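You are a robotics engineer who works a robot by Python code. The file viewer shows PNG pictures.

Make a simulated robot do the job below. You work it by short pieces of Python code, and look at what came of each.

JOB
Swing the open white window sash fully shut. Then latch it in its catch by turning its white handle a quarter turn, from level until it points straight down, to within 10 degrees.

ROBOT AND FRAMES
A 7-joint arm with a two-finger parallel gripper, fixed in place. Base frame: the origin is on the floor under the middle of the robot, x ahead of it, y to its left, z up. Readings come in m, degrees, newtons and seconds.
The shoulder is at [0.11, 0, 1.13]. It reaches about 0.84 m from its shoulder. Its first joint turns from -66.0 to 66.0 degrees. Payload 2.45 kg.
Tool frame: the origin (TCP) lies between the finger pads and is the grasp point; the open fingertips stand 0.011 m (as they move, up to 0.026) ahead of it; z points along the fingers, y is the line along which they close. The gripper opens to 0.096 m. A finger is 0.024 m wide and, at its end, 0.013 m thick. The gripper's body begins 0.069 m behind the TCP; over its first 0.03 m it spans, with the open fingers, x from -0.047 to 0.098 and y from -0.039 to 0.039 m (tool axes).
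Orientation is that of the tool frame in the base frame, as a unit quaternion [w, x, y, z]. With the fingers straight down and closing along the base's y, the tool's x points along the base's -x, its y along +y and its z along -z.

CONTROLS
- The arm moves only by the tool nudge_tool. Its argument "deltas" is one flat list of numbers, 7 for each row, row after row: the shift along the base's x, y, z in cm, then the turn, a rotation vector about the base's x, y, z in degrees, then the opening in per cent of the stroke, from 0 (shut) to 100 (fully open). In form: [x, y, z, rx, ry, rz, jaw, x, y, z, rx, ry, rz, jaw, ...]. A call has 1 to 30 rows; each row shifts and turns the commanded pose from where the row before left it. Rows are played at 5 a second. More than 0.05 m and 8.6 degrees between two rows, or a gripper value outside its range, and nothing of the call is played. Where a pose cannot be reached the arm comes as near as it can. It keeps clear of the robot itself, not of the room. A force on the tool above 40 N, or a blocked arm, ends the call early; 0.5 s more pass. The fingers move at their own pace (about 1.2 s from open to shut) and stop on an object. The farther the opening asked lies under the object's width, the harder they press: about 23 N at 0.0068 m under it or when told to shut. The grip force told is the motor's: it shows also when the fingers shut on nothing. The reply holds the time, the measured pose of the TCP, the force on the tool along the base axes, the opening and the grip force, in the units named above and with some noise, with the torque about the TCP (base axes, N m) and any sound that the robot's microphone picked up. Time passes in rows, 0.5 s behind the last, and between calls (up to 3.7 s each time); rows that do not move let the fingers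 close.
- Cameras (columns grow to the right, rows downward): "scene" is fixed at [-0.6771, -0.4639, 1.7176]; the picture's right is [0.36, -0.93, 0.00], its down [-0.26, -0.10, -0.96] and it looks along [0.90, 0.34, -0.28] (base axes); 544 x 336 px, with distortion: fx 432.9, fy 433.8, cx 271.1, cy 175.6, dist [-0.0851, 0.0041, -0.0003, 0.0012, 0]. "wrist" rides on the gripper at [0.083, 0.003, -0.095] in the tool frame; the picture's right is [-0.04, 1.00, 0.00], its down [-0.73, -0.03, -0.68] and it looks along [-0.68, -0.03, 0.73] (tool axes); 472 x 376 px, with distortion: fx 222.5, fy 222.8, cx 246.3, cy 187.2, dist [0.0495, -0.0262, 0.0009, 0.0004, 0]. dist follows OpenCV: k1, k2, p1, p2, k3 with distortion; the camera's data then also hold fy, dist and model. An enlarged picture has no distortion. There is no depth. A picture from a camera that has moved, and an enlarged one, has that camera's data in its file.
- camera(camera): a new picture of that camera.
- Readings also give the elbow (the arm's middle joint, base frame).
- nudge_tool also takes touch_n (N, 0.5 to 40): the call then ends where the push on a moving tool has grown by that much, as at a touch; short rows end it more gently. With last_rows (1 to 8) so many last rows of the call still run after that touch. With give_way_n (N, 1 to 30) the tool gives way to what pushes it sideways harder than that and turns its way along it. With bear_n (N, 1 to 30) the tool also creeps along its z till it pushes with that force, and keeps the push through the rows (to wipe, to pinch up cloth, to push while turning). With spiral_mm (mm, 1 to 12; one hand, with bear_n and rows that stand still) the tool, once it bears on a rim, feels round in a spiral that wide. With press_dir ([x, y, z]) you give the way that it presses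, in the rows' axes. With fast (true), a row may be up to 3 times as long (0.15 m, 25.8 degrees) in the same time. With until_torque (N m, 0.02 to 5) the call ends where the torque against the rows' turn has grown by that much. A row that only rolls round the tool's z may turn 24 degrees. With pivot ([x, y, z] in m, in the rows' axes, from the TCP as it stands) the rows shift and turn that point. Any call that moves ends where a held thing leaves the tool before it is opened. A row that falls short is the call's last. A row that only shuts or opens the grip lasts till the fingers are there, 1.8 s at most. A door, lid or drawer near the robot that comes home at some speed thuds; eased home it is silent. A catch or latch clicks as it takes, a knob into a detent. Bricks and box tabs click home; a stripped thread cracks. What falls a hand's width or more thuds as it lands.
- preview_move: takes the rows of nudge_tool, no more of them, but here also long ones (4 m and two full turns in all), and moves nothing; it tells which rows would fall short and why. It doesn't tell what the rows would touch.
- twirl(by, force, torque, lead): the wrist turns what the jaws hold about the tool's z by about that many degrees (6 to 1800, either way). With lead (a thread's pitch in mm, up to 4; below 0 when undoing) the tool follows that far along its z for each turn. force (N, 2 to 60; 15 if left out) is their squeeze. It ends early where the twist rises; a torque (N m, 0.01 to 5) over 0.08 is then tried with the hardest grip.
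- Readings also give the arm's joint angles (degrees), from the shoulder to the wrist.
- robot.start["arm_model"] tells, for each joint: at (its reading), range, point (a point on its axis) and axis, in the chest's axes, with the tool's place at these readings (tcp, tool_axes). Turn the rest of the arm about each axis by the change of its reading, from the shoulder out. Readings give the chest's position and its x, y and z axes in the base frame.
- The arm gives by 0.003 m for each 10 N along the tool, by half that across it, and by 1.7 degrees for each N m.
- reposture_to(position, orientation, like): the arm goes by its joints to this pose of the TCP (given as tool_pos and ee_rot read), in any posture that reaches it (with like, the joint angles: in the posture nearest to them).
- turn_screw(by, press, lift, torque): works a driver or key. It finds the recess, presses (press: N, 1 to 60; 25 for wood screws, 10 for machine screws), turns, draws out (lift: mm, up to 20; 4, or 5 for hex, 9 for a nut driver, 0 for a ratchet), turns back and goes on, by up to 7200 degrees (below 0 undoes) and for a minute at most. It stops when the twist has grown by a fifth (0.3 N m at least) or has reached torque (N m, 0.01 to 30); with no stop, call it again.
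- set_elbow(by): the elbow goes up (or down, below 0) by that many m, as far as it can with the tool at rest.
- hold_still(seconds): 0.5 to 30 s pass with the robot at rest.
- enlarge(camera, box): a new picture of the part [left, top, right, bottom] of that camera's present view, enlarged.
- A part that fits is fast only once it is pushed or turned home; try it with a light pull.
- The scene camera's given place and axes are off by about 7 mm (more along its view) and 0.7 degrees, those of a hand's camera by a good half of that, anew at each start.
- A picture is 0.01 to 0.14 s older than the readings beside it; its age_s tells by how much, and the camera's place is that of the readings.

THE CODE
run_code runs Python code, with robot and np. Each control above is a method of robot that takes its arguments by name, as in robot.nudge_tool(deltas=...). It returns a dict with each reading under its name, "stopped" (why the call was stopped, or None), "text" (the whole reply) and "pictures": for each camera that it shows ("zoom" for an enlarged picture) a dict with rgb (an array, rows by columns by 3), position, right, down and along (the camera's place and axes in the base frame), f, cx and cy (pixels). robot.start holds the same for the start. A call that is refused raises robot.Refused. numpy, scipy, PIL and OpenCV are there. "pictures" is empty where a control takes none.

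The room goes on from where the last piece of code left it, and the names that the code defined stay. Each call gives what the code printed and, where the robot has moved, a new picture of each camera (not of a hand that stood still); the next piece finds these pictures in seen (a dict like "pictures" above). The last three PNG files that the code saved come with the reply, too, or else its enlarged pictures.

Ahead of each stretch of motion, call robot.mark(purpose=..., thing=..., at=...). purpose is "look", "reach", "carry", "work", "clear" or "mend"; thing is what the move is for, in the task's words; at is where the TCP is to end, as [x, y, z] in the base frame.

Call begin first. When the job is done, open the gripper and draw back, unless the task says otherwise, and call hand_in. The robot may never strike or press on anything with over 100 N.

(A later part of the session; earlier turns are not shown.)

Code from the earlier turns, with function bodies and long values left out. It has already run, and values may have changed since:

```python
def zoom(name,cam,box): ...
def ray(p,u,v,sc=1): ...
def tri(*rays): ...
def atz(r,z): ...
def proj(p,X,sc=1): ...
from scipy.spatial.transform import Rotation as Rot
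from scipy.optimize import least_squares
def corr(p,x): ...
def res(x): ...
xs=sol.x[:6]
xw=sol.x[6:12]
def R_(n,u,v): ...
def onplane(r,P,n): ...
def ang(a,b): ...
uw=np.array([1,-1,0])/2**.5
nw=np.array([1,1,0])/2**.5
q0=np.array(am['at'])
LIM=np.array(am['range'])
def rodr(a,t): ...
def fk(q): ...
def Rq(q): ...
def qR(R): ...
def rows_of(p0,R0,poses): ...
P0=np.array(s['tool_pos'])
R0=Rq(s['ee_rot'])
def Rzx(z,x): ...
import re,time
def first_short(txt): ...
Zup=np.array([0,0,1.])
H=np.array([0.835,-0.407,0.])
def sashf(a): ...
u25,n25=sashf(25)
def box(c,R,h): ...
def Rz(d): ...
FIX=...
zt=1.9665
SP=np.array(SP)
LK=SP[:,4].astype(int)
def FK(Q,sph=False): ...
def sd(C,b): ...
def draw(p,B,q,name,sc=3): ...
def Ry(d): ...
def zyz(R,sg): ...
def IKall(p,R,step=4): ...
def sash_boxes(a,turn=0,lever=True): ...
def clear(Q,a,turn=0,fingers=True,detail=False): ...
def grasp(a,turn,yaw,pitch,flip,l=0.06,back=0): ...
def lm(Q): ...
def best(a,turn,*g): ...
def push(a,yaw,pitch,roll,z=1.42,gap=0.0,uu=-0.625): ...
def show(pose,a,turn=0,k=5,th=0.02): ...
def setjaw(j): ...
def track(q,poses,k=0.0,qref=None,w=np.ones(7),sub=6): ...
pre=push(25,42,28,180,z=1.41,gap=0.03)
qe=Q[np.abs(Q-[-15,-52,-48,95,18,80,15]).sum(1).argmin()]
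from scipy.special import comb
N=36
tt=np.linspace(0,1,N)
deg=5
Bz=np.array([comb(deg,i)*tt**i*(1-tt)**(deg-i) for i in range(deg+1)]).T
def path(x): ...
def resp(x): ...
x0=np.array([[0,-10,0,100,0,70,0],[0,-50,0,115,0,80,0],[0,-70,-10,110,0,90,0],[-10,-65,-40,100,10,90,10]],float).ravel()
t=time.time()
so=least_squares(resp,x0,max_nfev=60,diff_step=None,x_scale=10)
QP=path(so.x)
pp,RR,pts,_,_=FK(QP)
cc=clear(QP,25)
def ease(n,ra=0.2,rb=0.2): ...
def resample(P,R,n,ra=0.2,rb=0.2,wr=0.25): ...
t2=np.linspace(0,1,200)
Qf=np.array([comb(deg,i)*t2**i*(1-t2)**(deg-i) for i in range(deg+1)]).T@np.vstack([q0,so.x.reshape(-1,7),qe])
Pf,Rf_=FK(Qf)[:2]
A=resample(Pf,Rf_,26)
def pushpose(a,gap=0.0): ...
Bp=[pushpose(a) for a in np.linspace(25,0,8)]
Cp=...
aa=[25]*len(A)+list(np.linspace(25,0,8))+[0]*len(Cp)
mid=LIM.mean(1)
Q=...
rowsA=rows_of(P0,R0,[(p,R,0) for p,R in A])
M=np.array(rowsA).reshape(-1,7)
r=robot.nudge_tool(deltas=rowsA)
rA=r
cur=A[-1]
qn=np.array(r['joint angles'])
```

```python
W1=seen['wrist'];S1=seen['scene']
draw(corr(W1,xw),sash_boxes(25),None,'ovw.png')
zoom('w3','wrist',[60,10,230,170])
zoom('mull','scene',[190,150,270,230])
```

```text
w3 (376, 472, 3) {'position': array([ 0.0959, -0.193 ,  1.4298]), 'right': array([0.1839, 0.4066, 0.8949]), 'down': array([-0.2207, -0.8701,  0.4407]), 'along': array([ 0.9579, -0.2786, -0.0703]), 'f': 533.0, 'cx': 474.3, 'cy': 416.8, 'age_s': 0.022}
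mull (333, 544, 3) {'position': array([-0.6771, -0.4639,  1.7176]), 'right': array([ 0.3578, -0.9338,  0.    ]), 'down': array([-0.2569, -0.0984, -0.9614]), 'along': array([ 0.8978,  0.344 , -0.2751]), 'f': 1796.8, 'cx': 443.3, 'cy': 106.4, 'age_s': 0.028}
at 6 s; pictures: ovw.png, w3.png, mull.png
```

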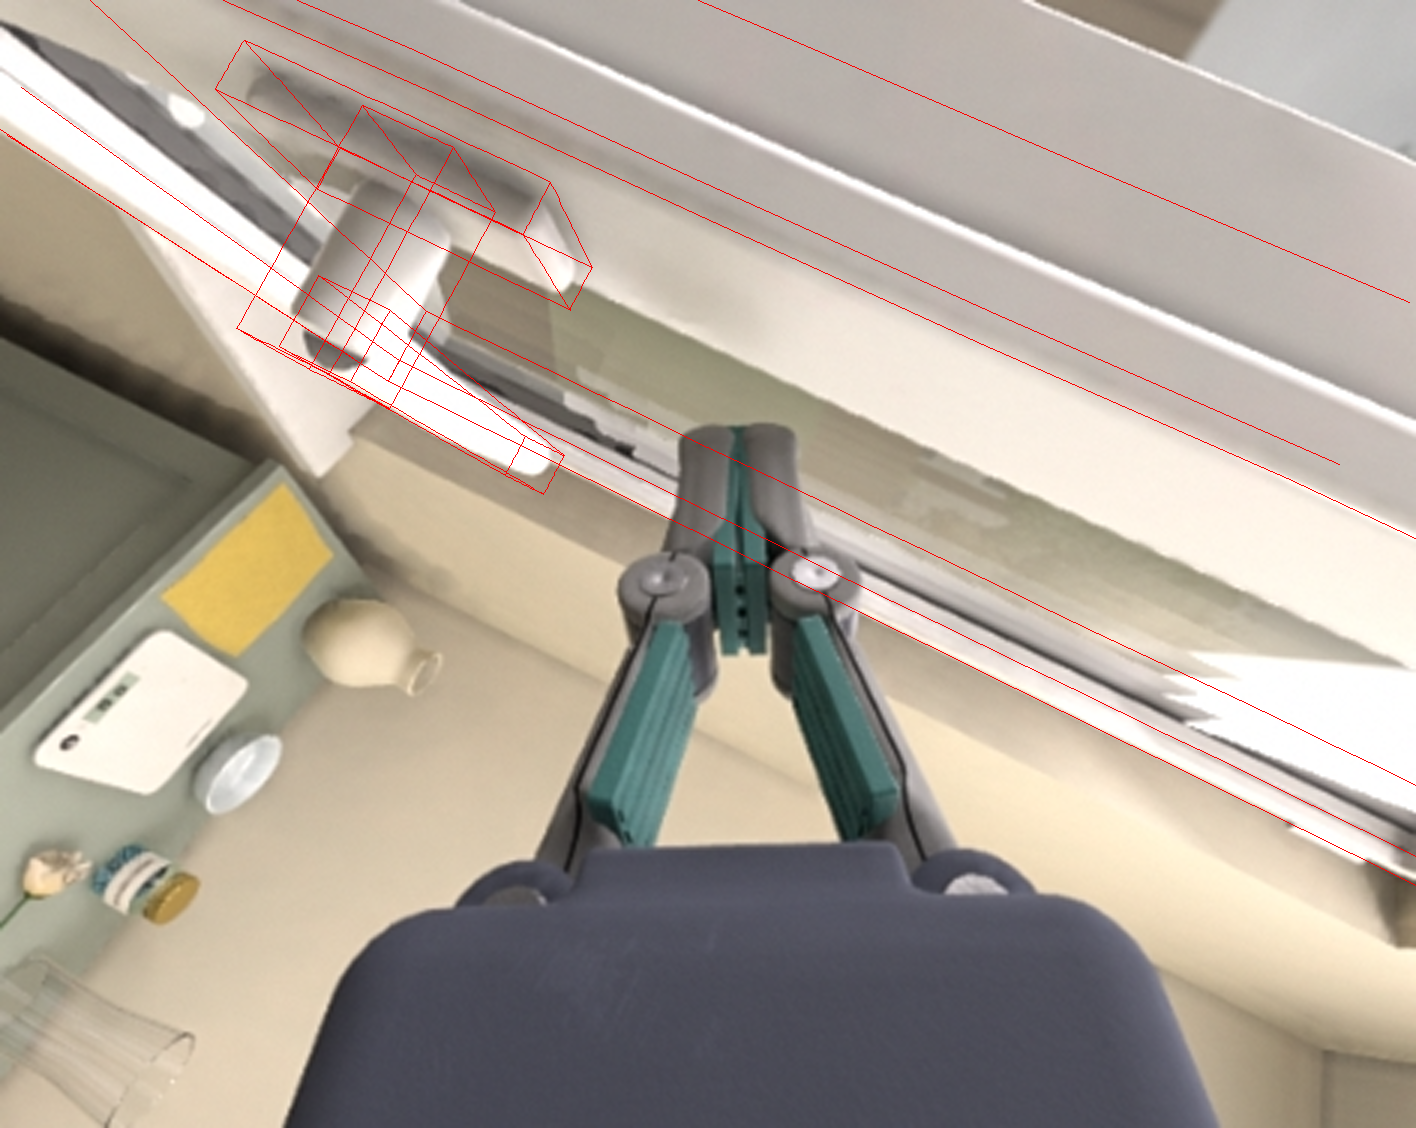

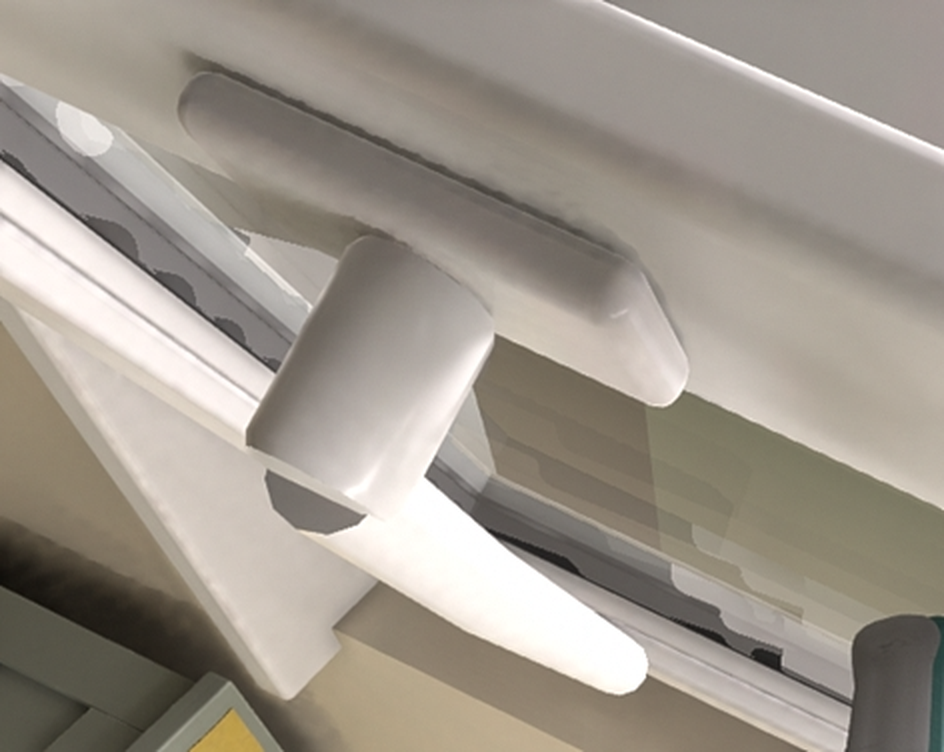

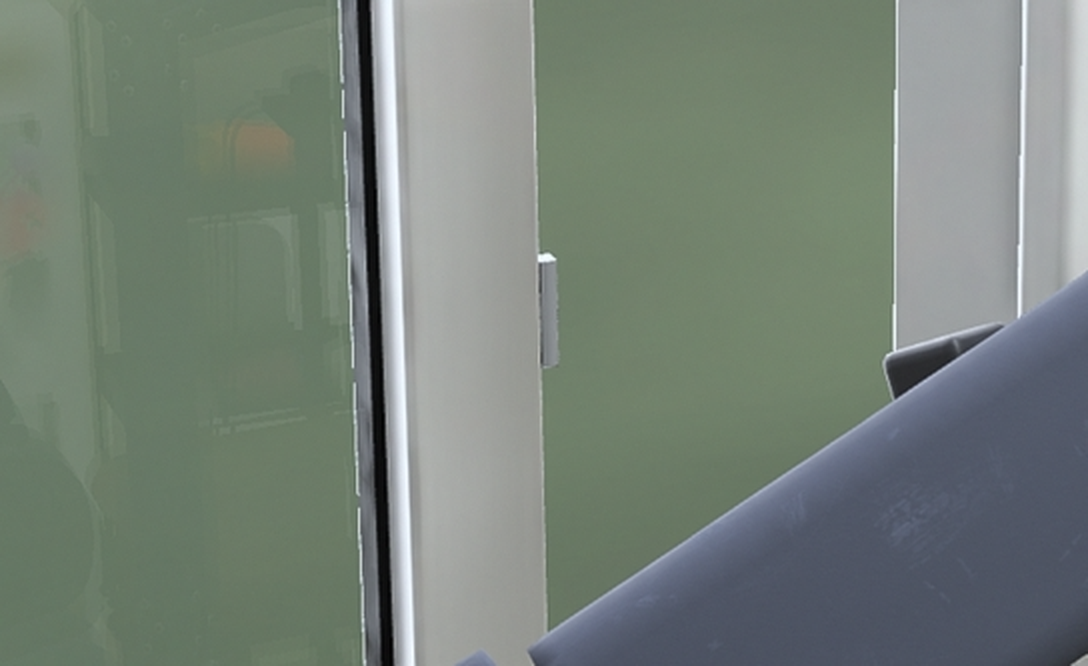

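```python
def sf(X,a=25):
    u,n=sashf(a);return np.array([(X-H)@u,(X-H)@n,X[2]])
for nm,a,b in [('lever start',('h',547,372),('w3',315,490)),('tip',('h',765,250),('w3',620,667)),('rose top near',('h',394,240),('w3',630,258)),('rose top far front',('h',467,216),('w3',665,400)),('rose bottom near front',('h',410,457),('w3',183,120)),('sill',('sill',908,402),('w3',288,698))]:
    X,e=tri(R_(*a),R_(*b));print(nm,X,sf(X),np.round(e,4))
w=corr(W1,xw)
print('tcp',sf(np.array(rA['tool_pos'])),'cam',sf(w['position']))
for nn in (0.006,0.008,0.01):
    print(nn,'stile corner',sf(onplane(ray(w,1000,330,3),H+n25*nn,n25)),sf(onplane(R_('h',345,300),H+n25*nn,n25)),'glass edge',sf(onplane(ray(w,1000,475,3),H+n25*nn,n25)),sf(onplane(R_('h',478,200),H+n25*nn,n25)))
# hinge barrel
def tri2(r1,r2):
    (o1,d1),(o2,d2)=r1,r2;t=np.linalg.solve(np.c_[d1[:2],-d2[:2]],(o2-o1)[:2]);return o1+d1*t[0]
print('hinge',tri2(R_('hinge',572,297),ray(w,1325,838,3)))
print('flange back',sf(tri2(R_('h',305,300),ray(w,1000,238,3))),'outer',sf(tri2(R_('h',184,300),ray(w,1250,90,3))))
```

```text
lever start [ 0.2315 -0.2281  1.3163] [-0.6283 -0.0383  1.3163] [0.0006 0.0006]
tip [ 0.3469 -0.265   1.3163] [-0.5073 -0.0335  1.3163] [0.0002 0.0002]
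rose top near [ 0.2319 -0.1824  1.3498] [-0.6436  0.0048  1.3498] [0.001 0.001]
rose top far front [ 0.2508 -0.1975  1.3518] [-0.6206 -0.003   1.3518] [0.0001 0.0001]
rose bottom near front [ 0.2323 -0.1894  1.2837] [-0.6408 -0.0017  1.2837] [0.0015 0.0015]
sill [ 0.8034 -0.5344  0.8758] [ 0.0139 -0.1305  0.8758] [0.0025 0.0025]
tcp [-0.6432 -0.0392  1.4181] cam [-0.7702 -0.052   1.4289]
0.006 stile corner [-0.6659  0.006   1.4419] [-0.665   0.006   1.3368] glass edge [-0.6064  0.006   1.4647] [-0.6031  0.006   1.3495]
0.008 stile corner [-0.6623  0.008   1.4424] [-0.6624  0.008   1.3355] glass edge [-0.6008  0.008   1.4659] [-0.6003  0.008   1.3482]
0.01 stile corner [-0.6587  0.01    1.4429] [-0.6599  0.01    1.3342] glass edge [-0.5951  0.01    1.4671] [-0.5976  0.01    1.3469]
hinge [ 0.8687 -0.4055  1.0271]
flange back [-0.6653  0.0201  1.3331] outer [-0.6332  0.093   1.3038]
at 6 s; pictures: none, as the robot has not moved
```

```python
HT=np.array([0.852,-0.405,0.])
def shift(a):
    d=HT-H; return d-Rz(a-25)@d
def pp_(a,gap=0):
    f=np.clip(a/25,0,1);p,R=push(a,6+36*f,18+10*f,180,z=1.40+0.01*f,gap=gap,uu=-0.63+0.005*f);return p+shift(a),R
L=[pp_(25,g) for g in np.linspace(0.03,0,6)[:-1]]+[pp_(a) for a in np.linspace(25,2.0,47)]
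Bq=resample(np.array([x[0] for x in L]),np.array([x[1] for x in L]),27,0.2,0.35,wr=0)
Q=track(qn,Bq)
print([int(1000*clear(q,a,0,False)[0]) for q,a in zip(Q,np.interp(ease(27,0.2,0.35),[0,0.1,1],[25,25,1]))],lm(Q).min())
rowsB=rows_of(*cur,[(p,R,0) for p,R in Bq])
pv=robot.preview_move(deltas=rowsB)['text'];print(pv)
if pv.startswith('every'):
    robot.mark(purpose='work',thing='white window sash',at=[float(x) for x in pp_(0)[0]])
    r=robot.nudge_tool(deltas=rowsB);print(r['text']);rB=r;cur=Bq[-1]
    if r['stopped'] is None and np.linalg.norm(r['contact_force'])<15:
        Cq=[pp_(a) for a in np.linspace(2,-1.2,9)[1:]]
        r=robot.nudge_tool(deltas=rows_of(*cur,[(p,R,0) for p,R in Cq]),touch_n=15);print(r['text']);rC=r
        tip=np.array(r['tool_pos'])+0.026*Rq(r['ee_rot'])[:,2];print('tip n_w',tip@nw)
```

```text
[52, 56, 55, 45, 45, 46, 48, 49, 51, 52, 54, 55, 57, 58, 60, 62, 63, 65, 66, 68, 69, 67, 58, 51, 46, 42, 41] 29.237187724367686
every row is in reach
time_s: 11.4
tool_pos: [0.3594, 0.0197, 1.4113]
ee_rot: [0.274, 0.34, 0.736, 0.517]
contact_force: [0.1, -0.2, -1.1]
torque: [0.01, 0.05, 0.01]
grip_width: 0.0
finger_force: 15.1
joint angles: [-12.0, -42.6, -23.0, 116.7, 40.6, 55.4, 28.1]
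elbow: [-0.084, -0.0523, 1.3852]
joints allow a turn about the tool's z of: [160.0, -160.0]
chest position: [0.109, 0.0009, 1.13]
chest axes: [[1.0, 0.0, 0.0], [0.0, 1.0, 0.0], [0.0, 0.0, 1.0]]
time_s: 13.2
tool_pos: [0.3715, 0.032, 1.409]
ee_rot: [0.264, 0.337, 0.736, 0.524]
contact_force: [-2.5, -2.9, 0.5]
torque: [-0.06, -0.02, 0.05]
grip_width: 0.0
finger_force: 15.4
joint angles: [-13.7, -40.5, -22.6, 116.6, 42.6, 53.6, 27.7]
elbow: [-0.0702, -0.0551, 1.3909]
joints allow a turn about the tool's z of: [160.0, -160.0]
chest position: [0.1089, 0.0008, 1.13]
chest axes: [[1.0, 0.0, 0.0001], [0.0, 1.0, 0.0001], [-0.0001, -0.0001, 1.0]]
stopped in row 7: the force on the tool changed by as much as was asked; the commanded pose now lies on the row's line, as far along as the tool got
tip n_w 0.3098758687892224
at 13 s; pictures: scene, wrist
```

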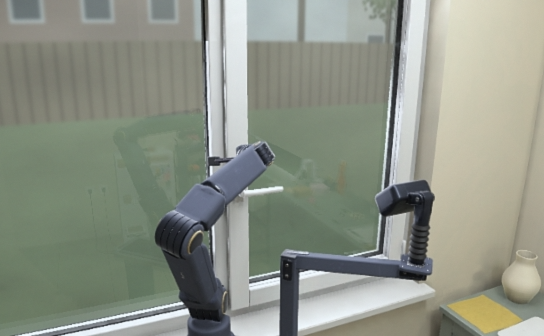

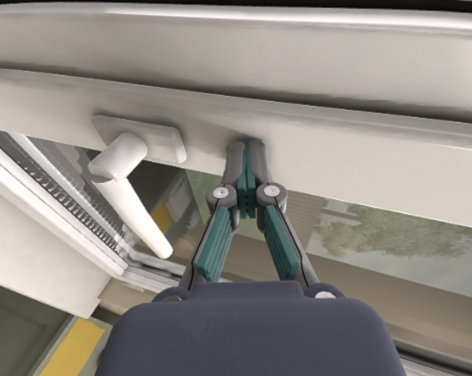

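```python
W2=seen['wrist'];S2=seen['scene']
zoom('w4','wrist',[50,90,240,270])
zoom('h2','scene',[215,160,305,220])
zoom('bot','scene',[200,240,430,330])
```

```text
w4 (376, 472, 3) {'position': array([0.2505, 0.0392, 1.4395]), 'right': array([0.2443, 0.1928, 0.9504]), 'down': array([-0.0453, -0.9767,  0.2098]), 'along': array([ 0.9686, -0.0943, -0.2299]), 'f': 469.3, 'cx': 445.2, 'cy': 203.1, 'age_s': 0.029}
h2 (333, 544, 3) {'position': array([-0.6771, -0.4639,  1.7176]), 'right': array([ 0.3578, -0.9338,  0.    ]), 'down': array([-0.2569, -0.0984, -0.9614]), 'along': array([ 0.8978,  0.344 , -0.2751]), 'f': 2402.0, 'cx': 333.7, 'cy': 86.2, 'age_s': 0.035}
bot (333, 544, 3) {'position': array([-0.6771, -0.4639,  1.7176]), 'right': array([ 0.3578, -0.9338,  0.    ]), 'down': array([-0.2569, -0.0984, -0.9614]), 'along': array([ 0.8978,  0.344 , -0.2751]), 'f': 1003.7, 'cx': 167.3, 'cy': -91.1, 'age_s': 0.035}
at 13 s; pictures: w4.png, h2.png, bot.png
```

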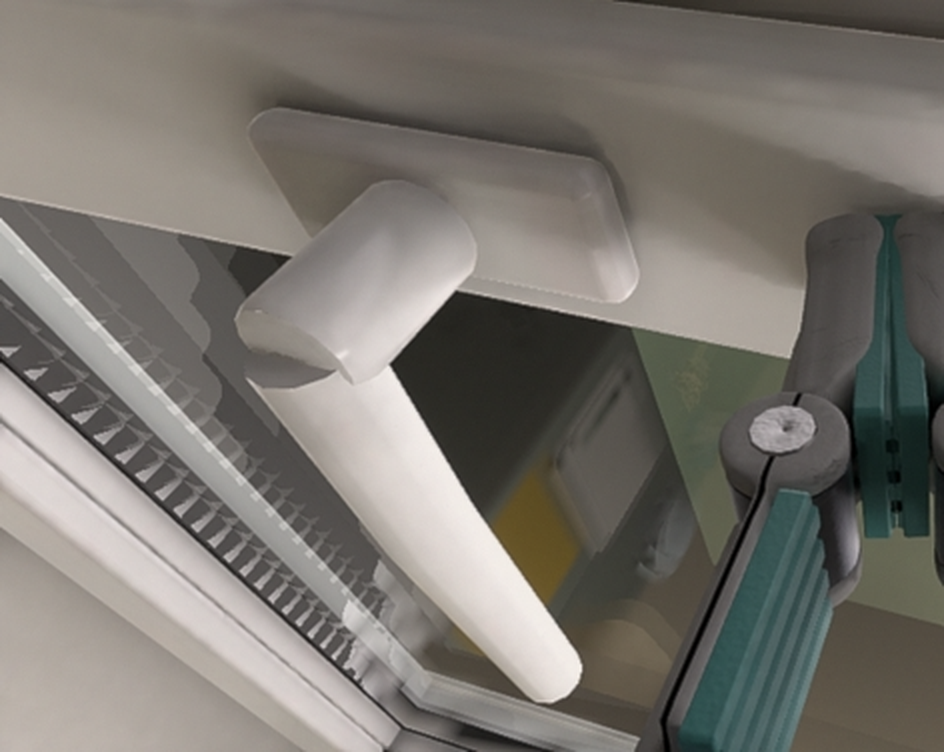

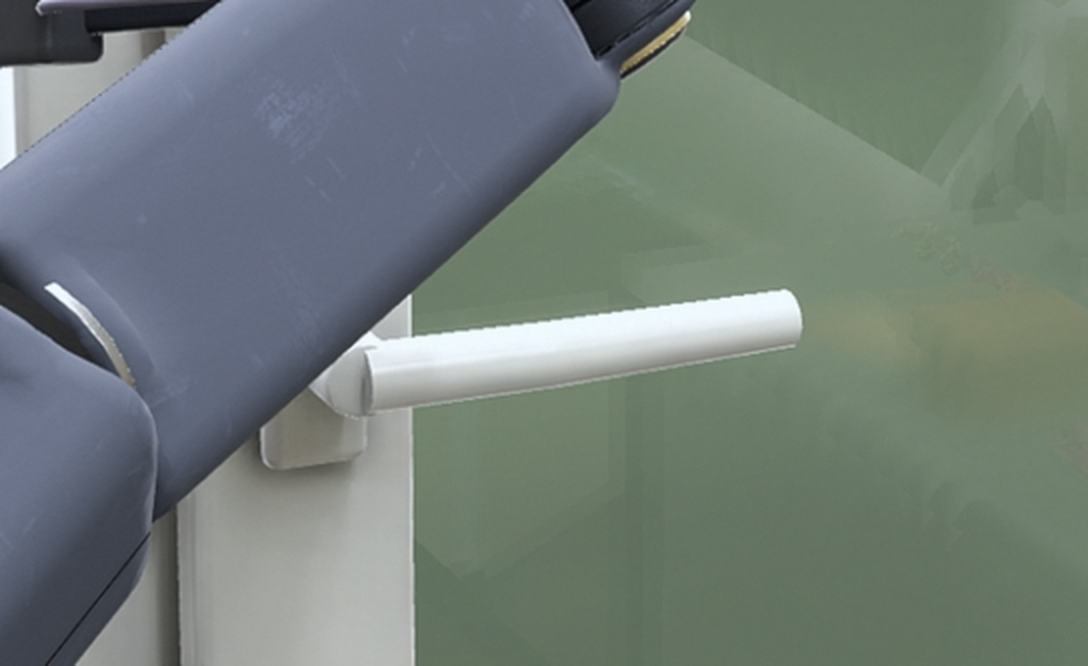

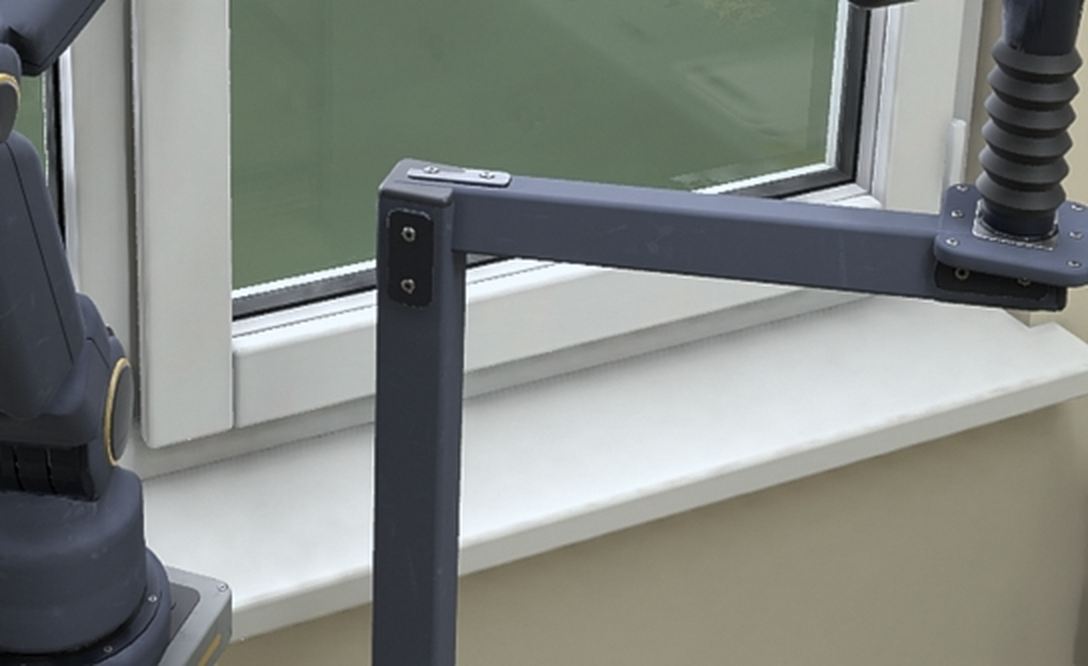

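```python
def wf(X): return np.array([X@uw,X@nw,X[2]])
for nm,a,b in [('lever start',('h2',358,380),('w4',293,358)),('tip',('h2',790,317),('w4',555,673)),('rose bl',('h2',265,466),('w4',250,128))]:
    X,e=tri(R_(*a),R_(*b));print(nm,X,wf(X),np.round(e,4))
for nn in (0.300,0.303): print('neck base',wf(onplane(R_('w4',420,235),nw*nn,nw)))
for X in ([0.2315,-0.2281,1.3163],[0.3469,-0.265,1.3163]): print('pred',wf(HT+Rz(-25)@(np.array(X)-HT)))
a=atz(R_('bot',160,447),0.9);b=atz(R_('bot',800,292),0.9);print('sash bottom dir',ang(a,b))
a=atz(R_('bot',150,477),0.88);b=atz(R_('bot',860,298),0.88);print('frame foot dir',ang(a,b))
a=atz(R_('bot',240,638),0.86);b=atz(R_('bot',1085,396),0.86);print('sill dir',ang(a,b))
```

```text
lever start [0.363  0.0167 1.3182] [0.2449 0.2685 1.3182] [0.001 0.001]
tip [ 0.4547 -0.0654  1.3166] [0.3678 0.2753 1.3166] [0.0004 0.0004]
rose bl [0.3805 0.0512 1.2845] [0.2329 0.3052 1.2845] [0.0013 0.0013]
neck base [0.2468 0.3    1.3179]
neck base [0.2499 0.303  1.3141]
pred [0.2453 0.2701 1.3163]
pred [0.3663 0.2749 1.3163]
sash bottom dir -45.38017005037393
frame foot dir -45.00318970455758
sill dir -45.30187640899493
at 13 s; pictures: none, as the robot has not moved
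```

```python
H=H+shift(0)   # model now stands for the shut sash
SPN=uw*0.246+nw*0.2725+Zup*1.317
HU=(SPN-H)@uw;HN=(SPN-H)@nw;HZ=1.317;print(HU,HN,(H@nw)+0.008)
qn=np.array(rC['joint angles']);cur=(np.array(rC['tool_pos']),Rq(rC['ee_rot']))
G=dict(yaw=8,pitch=18,flip=1,l=0.08)
gp,gR=grasp(0,0,back=0.005,**G)
def bez(P,n=100):
    d=len(P)-1;t=np.linspace(0,1,n);return np.array([comb(d,i)*t**i*(1-t)**(d-i) for i in range(d+1)]).T@np.array(P)
from scipy.spatial.transform import Slerp
Pd=bez([cur[0],cur[0]-nw*0.05,cur[0]-nw*0.075+uw*0.06-Zup*0.02,gp-gR[:,2]*0.065,gp-gR[:,2]*0.04,gp])
Rd_=Slerp([0,1],Rot.from_matrix([cur[1],gR]))(np.linspace(0,1,100)).as_matrix()
D=resample(Pd,Rd_,13,0.2,0.3)
setjaw(55)
Q=track(qn,D)
for q,(p,R) in zip(Q,D):
    d=clear(q,0,detail=True);k=min(d,key=lambda k:d[k][0]);print(np.round(q).astype(int),wf(p),k,d[k].round(3),d['lever'].round(3))
setjaw(16)
T=[grasp(0,t,back=0.005,**G) for t in np.arange(10,91,10)]
Q2=track(Q[-1],T)
for q,t in zip(Q2,np.arange(10,91,10)):
    d=clear(q,0,t,detail=True);d.pop('lever');k=min(d,key=lambda k:d[k][0]);print(t,np.round(q).astype(int),k,d[k].round(3),d['post'].round(3))
E=[(T[-1][0]-T[-1][1][:,2]*b+Zup*z,T[-1][1]) for b,z in [(0.03,0.005),(0.06,0.02),(0.09,0.06)]]
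print(track(Q2[-1],E).round())
print(robot.preview_move(deltas=rows_of(*cur,[(p,R,55) for p,R in D+T+E]))['text'])
```

```text
-0.6275424896847811 -0.0358830035122786 0.31638300351227866
[-13 -41 -23 117  42  54  28] [0.2403 0.2802 1.4089] sash [0.007] [0.037]
[-13 -42 -25 117  41  56  27] [0.2433 0.2671 1.4077] sash [0.02] [0.035]
[-14 -43 -28 117  40  58  26] [0.2512 0.2522 1.4039] neck [0.032] [0.034]
[-14 -43 -31 117  40  59  24] [0.2618 0.2399 1.3976] neck [0.032] [0.034]
[-16 -43 -35 117  39  60  21] [0.2737 0.2303 1.389 ] lever [0.035] [0.035]
[-17 -43 -38 118  39  59  18] [0.2859 0.2236 1.3784] lever [0.035] [0.035]
[-19 -42 -42 119  39  58  15] [0.2976 0.2203 1.3658] lever [0.034] [0.034]
[-21 -42 -45 120  39  57  12] [0.308  0.2215 1.3519] lever [0.032] [0.032]
[-23 -41 -47 122  40  54  10] [0.316  0.229  1.3385] lever [0.025] [0.025]
[-25 -40 -48 124  42  51   8] [0.3208 0.242  1.3286] lever [0.014] [0.014]
[-27 -39 -48 125  43  48   6] [0.3234 0.2553 1.3228] lever [0.008] [0.008]
[-28 -38 -48 125  44  46   5] [0.3248 0.2645 1.3196] lever [0.007] [0.007]
[-29 -38 -48 125  45  45   5] [0.3253 0.2678 1.3185] lever [0.007] [0.007]
10 [-30 -35 -51 125  47  50  10] sash [0.021] [0.067]
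20 [-31 -33 -55 126  48  54  16] sash [0.021] [0.068]
30 [-32 -31 -58 126  50  58  21] sash [0.021] [0.068]
40 [-33 -29 -62 128  52  61  26] sash [0.021] [0.068]
50 [-34 -27 -65 129  54  65  31] sash [0.021] [0.067]
60 [-36 -26 -68 131  56  68  36] sash [0.021] [0.067]
70 [-37 -25 -70 133  58  71  42] sash [0.021] [0.066]
80 [-37 -24 -72 136  59  74  48] sash [0.021] [0.065]
90 [-37 -24 -73 138  61  76  54] sash [0.021] [0.064]
[[-34. -25. -75. 135.  57.  81.  57.]
 [-31. -27. -75. 130.  53.  86.  61.]
 [-27. -29. -72. 122.  52.  92.  70.]]
every row is in reach
at 13 s; pictures: scene, wrist
```

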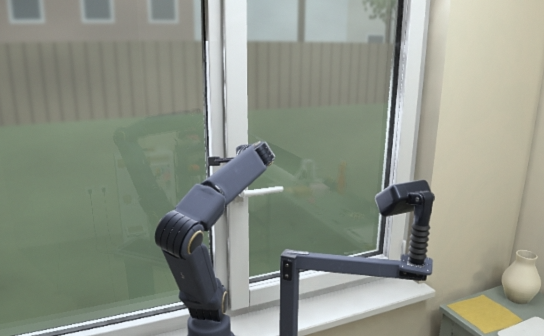

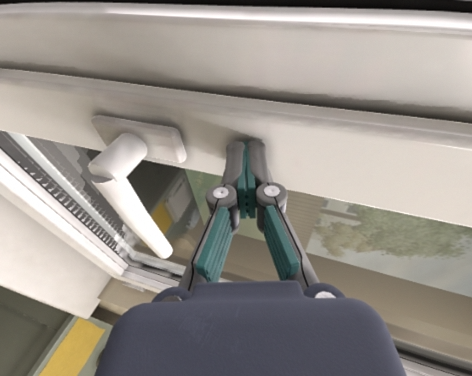

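```python
robot.mark(purpose='reach',thing='white handle',at=[float(x) for x in gp])
r=robot.nudge_tool(deltas=rows_of(*cur,[(p,R,0 if i==0 else 60) for i,(p,R) in enumerate(D)]));print(r['text']);rD=r
print('err',np.array(r['tool_pos'])-gp,np.degrees(Rot.from_matrix(Rq(r['ee_rot'])@gR.T).as_rotvec()))
W3=robot.camera(camera='wrist')['pictures']['wrist']
draw(corr(W3,xw),{k:v for k,v in sash_boxes(0).items() if k in('lever','rose')},None,'ovw.png')
zoom('h3','scene',[215,150,325,225])
```

```text
time_s: 16.3
tool_pos: [0.4218, -0.0403, 1.3177]
ee_rot: [0.278, 0.349, 0.728, 0.521]
contact_force: [-0.1, 0.1, 0.4]
torque: [-0.04, -0.01, -0.01]
grip_width: 0.057
finger_force: 0.0
joint angles: [-28.6, -37.2, -47.8, 125.6, 45.8, 45.1, 4.5]
elbow: [-0.0375, -0.1075, 1.398]
joints allow a turn about the tool's z of: [180.0, -80.0]
chest position: [0.109, 0.0009, 1.13]
chest axes: [[1.0, 0.0, 0.0], [0.0, 1.0, 0.0], [0.0, 0.0, 1.0]]
err [ 0.0024  0.0004 -0.0008] [ 0.2014 -0.0834 -0.3268]
h3 (333, 544, 3) {'position': array([-0.6771, -0.4639,  1.7176]), 'right': array([ 0.3578, -0.9338,  0.    ]), 'down': array([-0.2569, -0.0984, -0.9614]), 'along': array([ 0.8978,  0.344 , -0.2751]), 'f': 1921.0, 'cx': 277.0, 'cy': 113.3, 'age_s': 0.037}
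at 16 s; pictures: scene, wrist, ovw.png, h3.png
```

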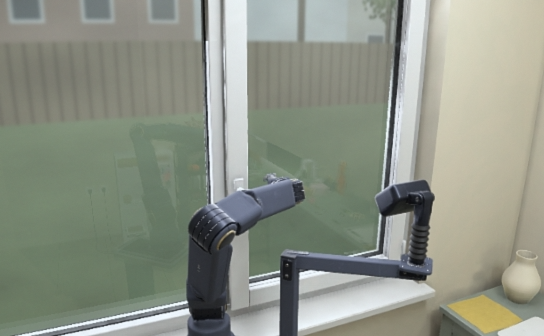

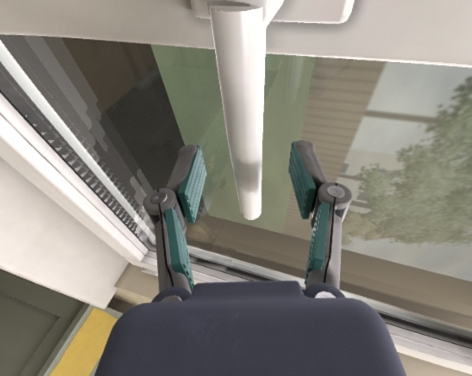

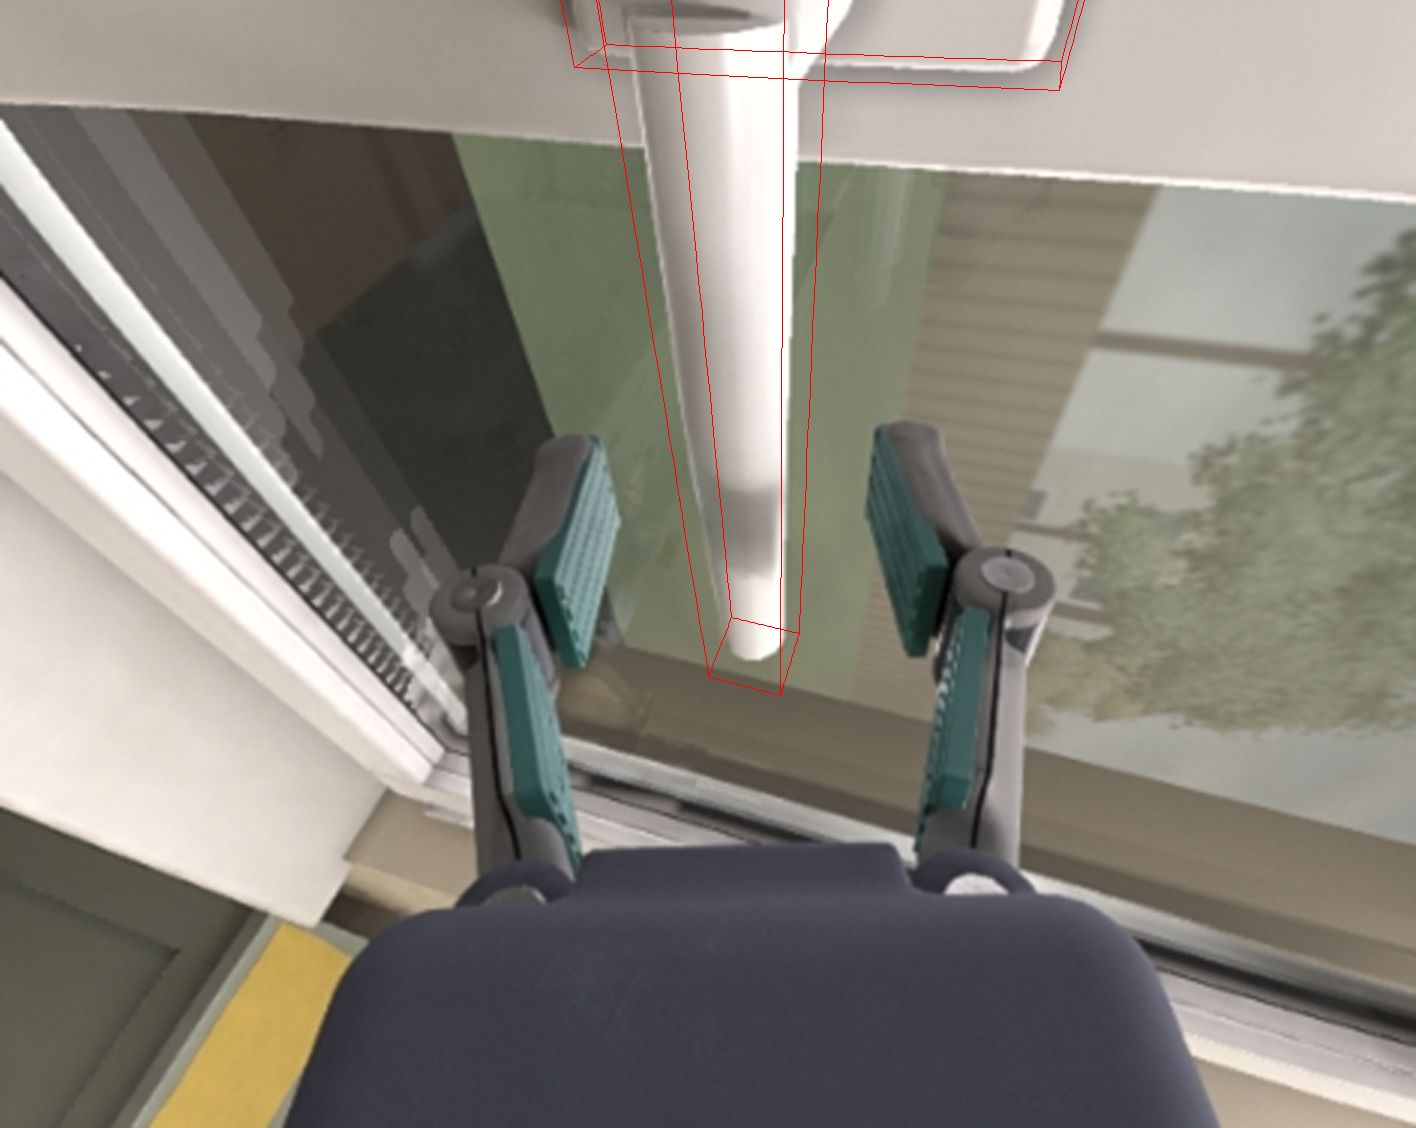

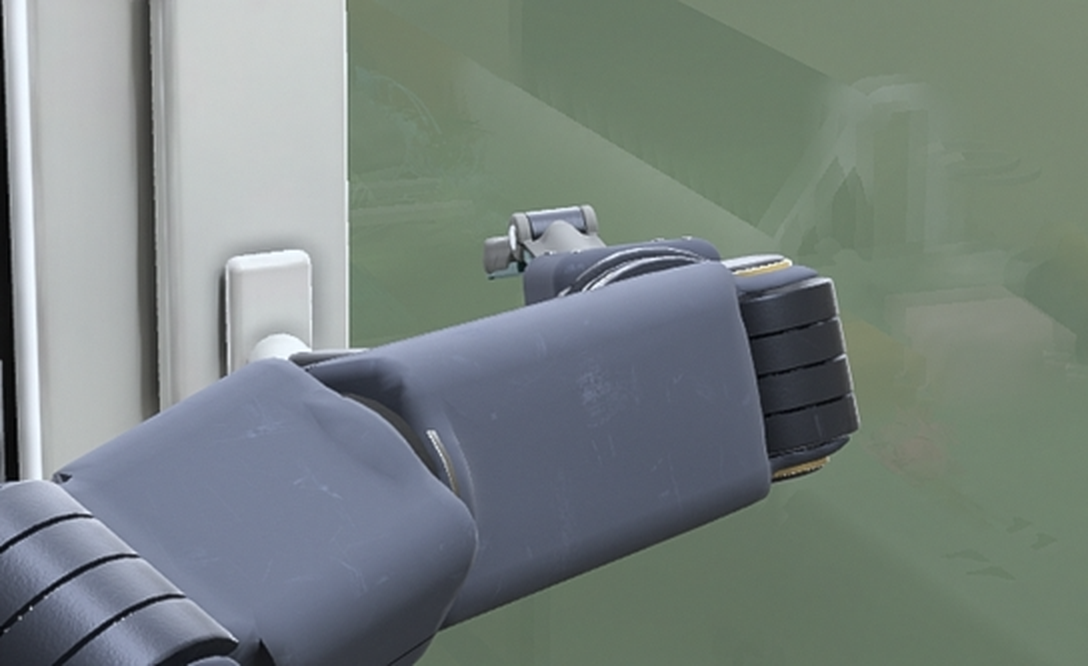

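```python
pg=np.array(rD['tool_pos']);Rg=Rq(rD['ee_rot'])
def tp(t,dn=0.003):
    Rt=rodr(nw,np.radians(t));return SPN+Rt@(pg-SPN)+nw*dn,Rt@Rg
robot.mark(purpose='work',thing='white handle',at=[float(x) for x in tp(90)[0]])
r=robot.nudge_tool(deltas=[0,0,0,0,0,0,0]);print(r['text'])
if 0.008<r['grip_width']<0.025 and np.linalg.norm(r['contact_force'])<20:
    fn=-np.array(r['contact_force'])@nw; dn=float(np.clip((10-fn)*0.0003,0,0.003));print('dn',dn)
    TT=[tp(t,dn) for t in [1,5]+list(np.linspace(11,86,13))+[90]]
    r=robot.nudge_tool(deltas=rows_of(pg,Rg,[(p,R,0) for p,R in TT]),touch_n=28);print(r['text']);rT=r
    print('turned',np.degrees(Rot.from_matrix(Rq(r['ee_rot'])@Rg.T).as_rotvec())@nw,wf(np.array(r['tool_pos'])),wf(np.array(r['contact_force'])))
```

```text
time_s: 17.8
tool_pos: [0.4221, -0.0398, 1.3192]
ee_rot: [0.279, 0.348, 0.727, 0.521]
contact_force: [0.8, 0.7, 3.1]
mean force: [0.24, 0.22, 1.23]
torque: [-0.08, 0.0, 0.02]
grip_width: 0.0159
finger_force: 22.8
joint angles: [-28.7, -37.3, -47.7, 125.4, 45.8, 45.0, 4.5]
elbow: [-0.0368, -0.1051, 1.3979]
joints allow a turn about the tool's z of: [180.0, -80.0]
chest position: [0.109, 0.0009, 1.13]
chest axes: [[1.0, 0.0, 0.0], [0.0, 1.0, 0.0], [0.0, 0.0, 1.0]]
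dn 0.003
time_s: 23.7
tool_pos: [0.3739, 0.009, 1.2386]
ee_rot: [-0.298, 0.638, 0.418, 0.574]
contact_force: [-5.4, 4.8, 0.4]
torque: [-0.12, -0.48, 0.15]
grip_width: 0.0179
finger_force: 23.0
joint angles: [-35.9, -23.2, -71.7, 137.3, 61.9, 74.6, 49.1]
elbow: [0.0268, -0.0919, 1.4291]
joints allow a turn about the tool's z of: [130.0, -80.0]
chest position: [0.1089, 0.001, 1.13]
chest axes: [[1.0, 0.0, 0.0001], [0.0, 1.0, -0.0001], [-0.0001, 0.0001, 1.0]]
stopped in row 16: the force on the tool changed by as much as was asked; the commanded pose now lies on the row's line, as far along as the tool got
turned 84.01647152061611 [0.258  0.2708 1.2386] [-7.2125 -0.4243  0.4   ]
at 24 s; pictures: scene, wrist
```

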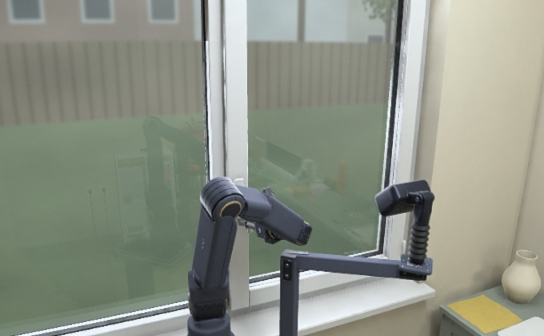

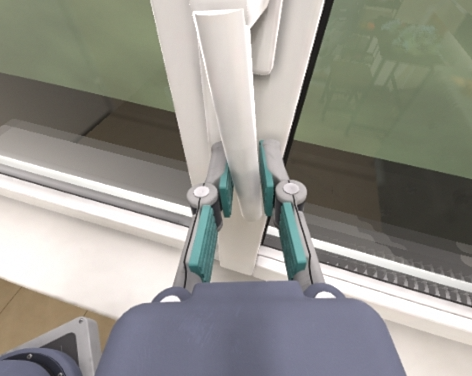

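```python
W4=seen['wrist']
print({k:v for k,v in rT.items() if k not in('pictures','text')})
draw(corr(W4,xw),{k:v for k,v in sash_boxes(0,90).items() if k in('lever','rose')},None,'ovw.png')
zoom('w5','wrist',[130,0,350,240])
zoom('h4','scene',[205,165,315,255])
```

```text
{'stopped': "stopped in row 16: the force on the tool changed by as much as was asked; the commanded pose now lies on the row's line, as far along as the tool got", 'time_s': 23.7, 'tool_pos': [0.3739, 0.009, 1.2386], 'ee_rot': [-0.298, 0.638, 0.418, 0.574], 'contact_force': [-5.4, 4.8, 0.4], 'torque': [-0.12, -0.48, 0.15], 'grip_width': 0.0179, 'finger_force': 23.0, 'joint angles': [-35.9, -23.2, -71.7, 137.3, 61.9, 74.6, 49.1], 'elbow': [0.0268, -0.0919, 1.4291], "joints allow a turn about the tool's z of": [130.0, -80.0], 'chest position': [0.1089, 0.001, 1.13], 'chest axes': [[1.0, 0.0, 0.0001], [0.0, 1.0, -0.0001], [-0.0001, 0.0001, 1.0]], 'stopped in row 16': "the force on the tool changed by as much as was asked; the commanded pose now lies on the row's line, as far along as the tool got"}
w5 (376, 472, 3) {'position': array([ 0.329 , -0.0589,  1.3349]), 'right': array([ 0.8749, -0.4807,  0.0591]), 'down': array([-0.3479, -0.7087, -0.6137]), 'along': array([ 0.3369,  0.5164, -0.7873]), 'f': 355.0, 'cx': 245.8, 'cy': 292.4, 'age_s': 0.052}
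h4 (333, 544, 3) {'position': array([-0.6771, -0.4639,  1.7176]), 'right': array([ 0.3578, -0.9338,  0.    ]), 'down': array([-0.2569, -0.0984, -0.9614]), 'along': array([ 0.8978,  0.344 , -0.2751]), 'f': 1595.8, 'cx': 313.3, 'cy': 39.1, 'age_s': 0.024}
at 24 s; pictures: ovw.png, w5.png, h4.png
```

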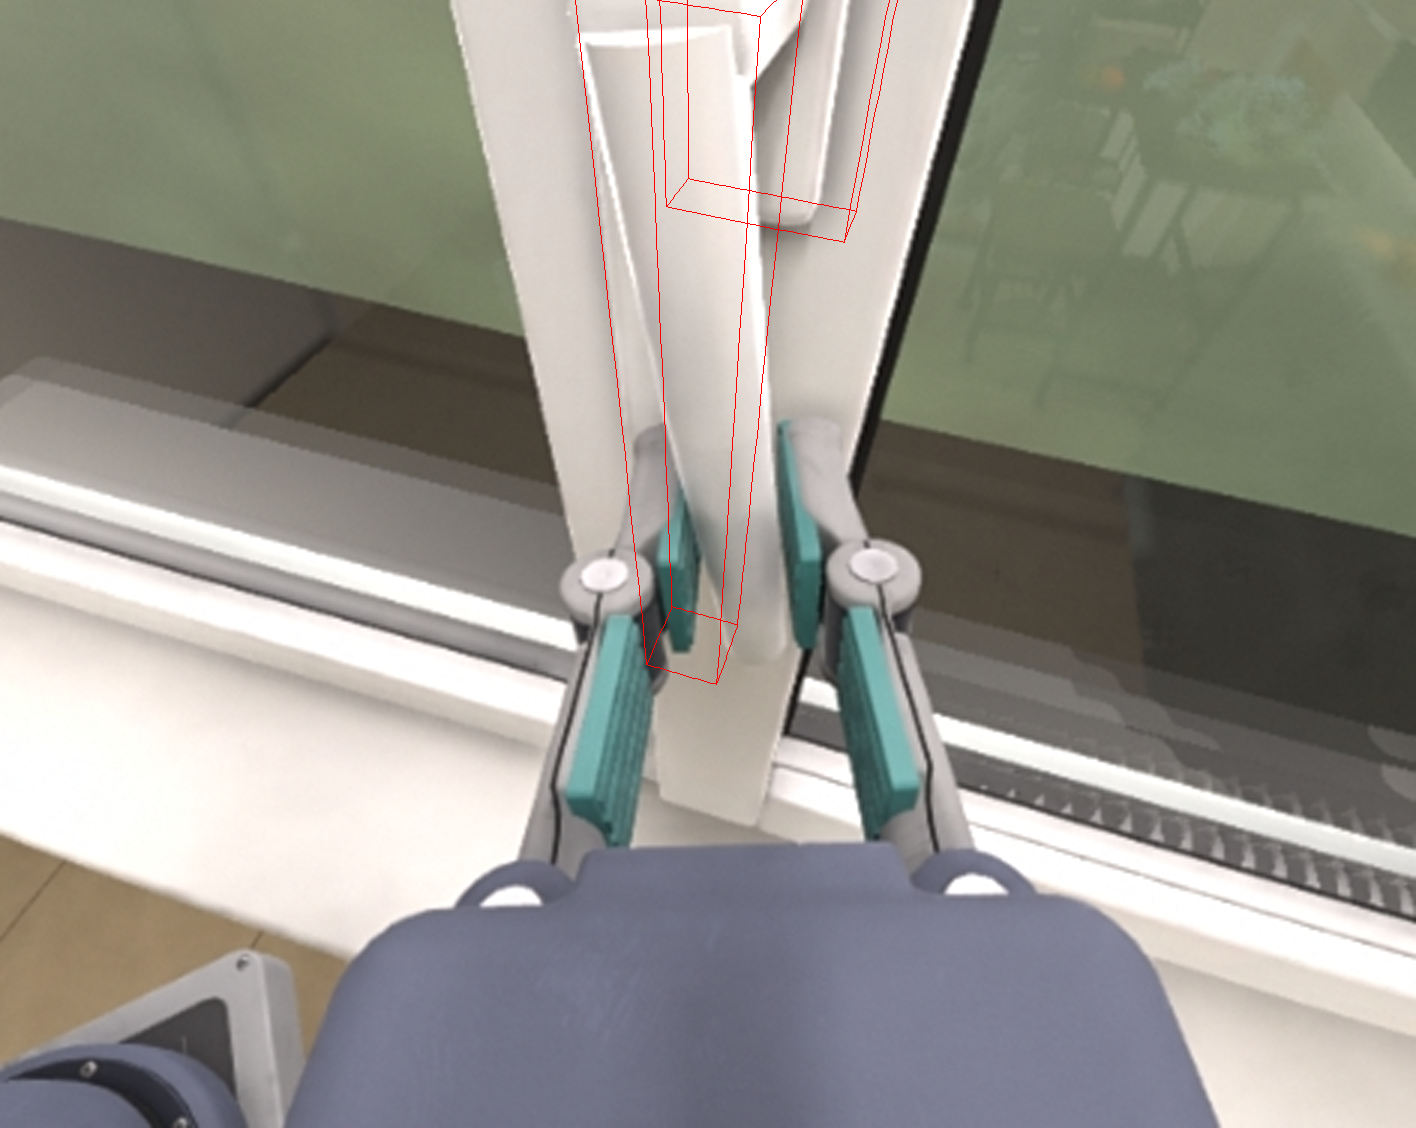

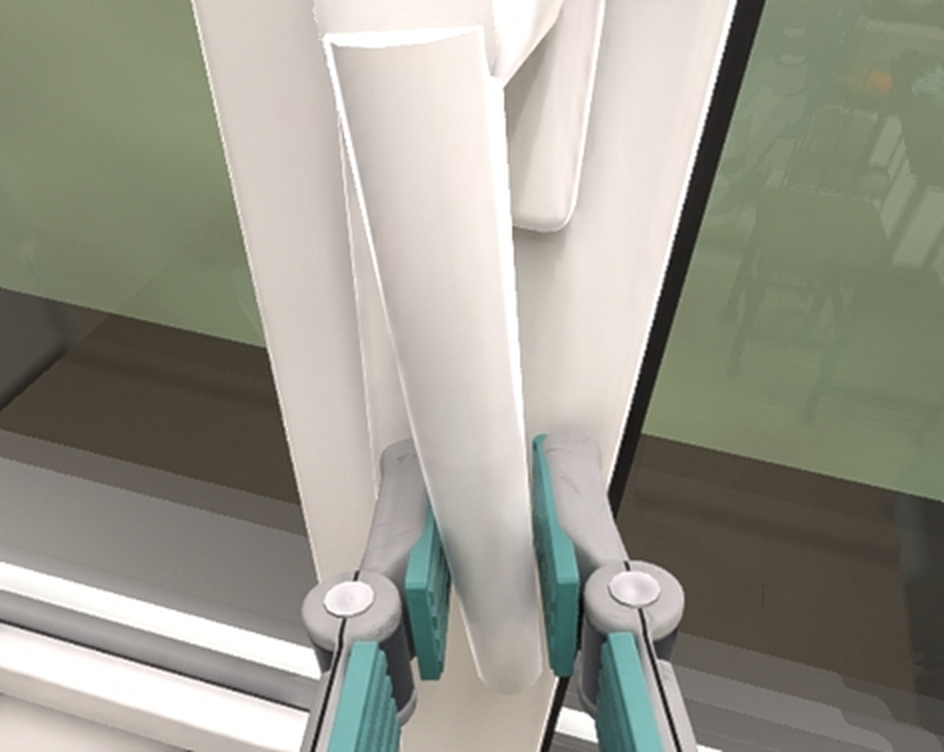

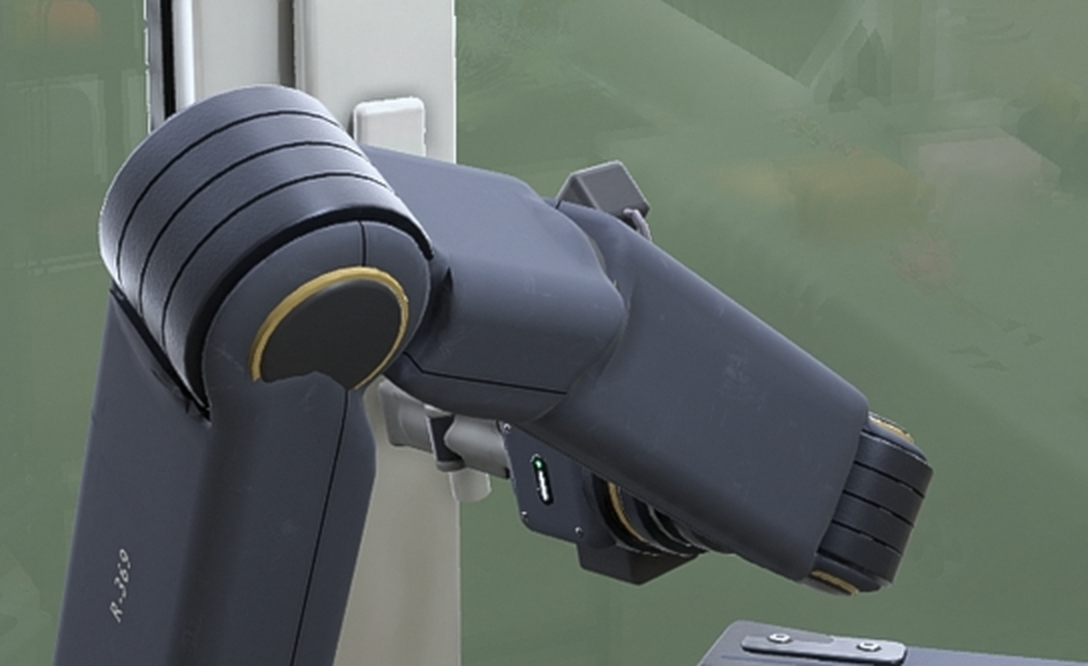

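```python
for n0,n1 in [(0.272,0.272),(0.273,0.275),(0.275,0.275)]:
    a=wf(onplane(R_('w5',403,33),nw*n0,nw));b=wf(onplane(R_('w5',510,672),nw*n1,nw));c=wf(onplane(R_('h4',472,495),nw*n1,nw))
    print(a,b,c,np.degrees(np.arctan2(b[0]-a[0],a[2]-b[2])))
print(wf(tri(R_('w5',510,672),R_('h4',472,495))[0]))
print('spindle',wf(tri(R_('w5',403,33),R_('w4',293,358))[0]),wf(tri(R_('w5',403,33),ray(corr(W3,xw),707,14,3))[0]))
print('torque about n',np.array(rT['torque'])@nw,wf(np.array(rT['torque'])))
```

```text
[0.2415 0.272  1.3142] [0.262 0.272 1.2  ] [0.265  0.272  1.1979] 10.142950015615998
[0.2411 0.273  1.3139] [0.2615 0.275  1.1951] [0.2661 0.275  1.1964] 9.734328897122346
[0.2404 0.275  1.3133] [0.2615 0.275  1.1951] [0.2661 0.275  1.1964] 10.142950015616012
[0.2632 0.2715 1.199 ]
spindle [0.2447 0.2677 1.3171] [0.2454 0.2628 1.3178]
torque about n -0.42426406871192845 [ 0.2546 -0.4243  0.15  ]
at 24 s; pictures: none, as the robot has not moved
```

```python
pc=np.array(rT['tool_pos']);Rc=Rq(rT['ee_rot'])
SP2=uw*0.2448+nw*0.272+Zup*1.3175
def tp2(t,dn): return SP2+rodr(nw,np.radians(t))@(pc-SP2)+nw*dn,rodr(nw,np.radians(t*0.7))@Rc
TT=[tp2(t,dn) for t,dn in [(1.5,0.002),(3,0.004),(4.5,0.004),(6,0.004),(7.5,0.004),(9,0.004),(10,0.004)]]
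robot.mark(purpose='work',thing='white handle',at=[float(x) for x in TT[-1][0]])
r=robot.nudge_tool(deltas=rows_of(pc,Rc,[(p,R,0) for p,R in TT]));print(r['text']);rU=r
def st(r):
    p=np.array(r['tool_pos']);F=np.array(r['contact_force']);d=wf(p-SP2)
    print('tool turned',np.degrees(Rot.from_matrix(Rq(r['ee_rot'])@Rg.T).as_rotvec())@nw,'from down',np.degrees(np.arctan2(d[0],-d[2])),wf(p),'F',wf(F),'M spindle',(np.cross(p-SP2,F)+r['torque'])@nw)
st(r)
zoom('w6','wrist',[130,0,350,240])
zoom('h5','scene',[205,165,315,255])
```

```text
time_s: 25.4
tool_pos: [0.3738, 0.0095, 1.2391]
ee_rot: [-0.326, 0.655, 0.373, 0.57]
contact_force: [13.9, -22.2, -0.1]
torque: [-0.53, -0.46, -0.23]
grip_width: 0.0199
finger_force: 22.6
joint angles: [-34.5, -23.1, -71.0, 138.8, 63.9, 74.6, 53.4]
elbow: [0.0272, -0.0887, 1.4297]
joints allow a turn about the tool's z of: [120.0, -90.0]
chest position: [0.1108, -0.0018, 1.1303]
chest axes: [[1.0, 0.0, -0.0004], [0.0, 1.0, 0.0006], [0.0004, -0.0006, 1.0]]
tool turned 90.01243193448725 from down 9.271890211666356 [0.2576 0.271  1.2391] F [25.5266 -5.869  -0.1   ] M spindle -2.700037709721465
w6 (376, 472, 3) {'position': array([ 0.3341, -0.0639,  1.3344]), 'right': array([ 0.8571, -0.5136, -0.041 ]), 'down': array([-0.4199, -0.6501, -0.6333]), 'along': array([ 0.2987,  0.56  , -0.7728]), 'f': 355.0, 'cx': 245.8, 'cy': 292.4, 'age_s': 0.049}
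h5 (333, 544, 3) {'position': array([-0.6771, -0.4639,  1.7176]), 'right': array([ 0.3578, -0.9338,  0.    ]), 'down': array([-0.2569, -0.0984, -0.9614]), 'along': array([ 0.8978,  0.344 , -0.2751]), 'f': 1595.8, 'cx': 313.3, 'cy': 39.1, 'age_s': 0.022}
at 25 s; pictures: scene, wrist, w6.png, h5.png
```

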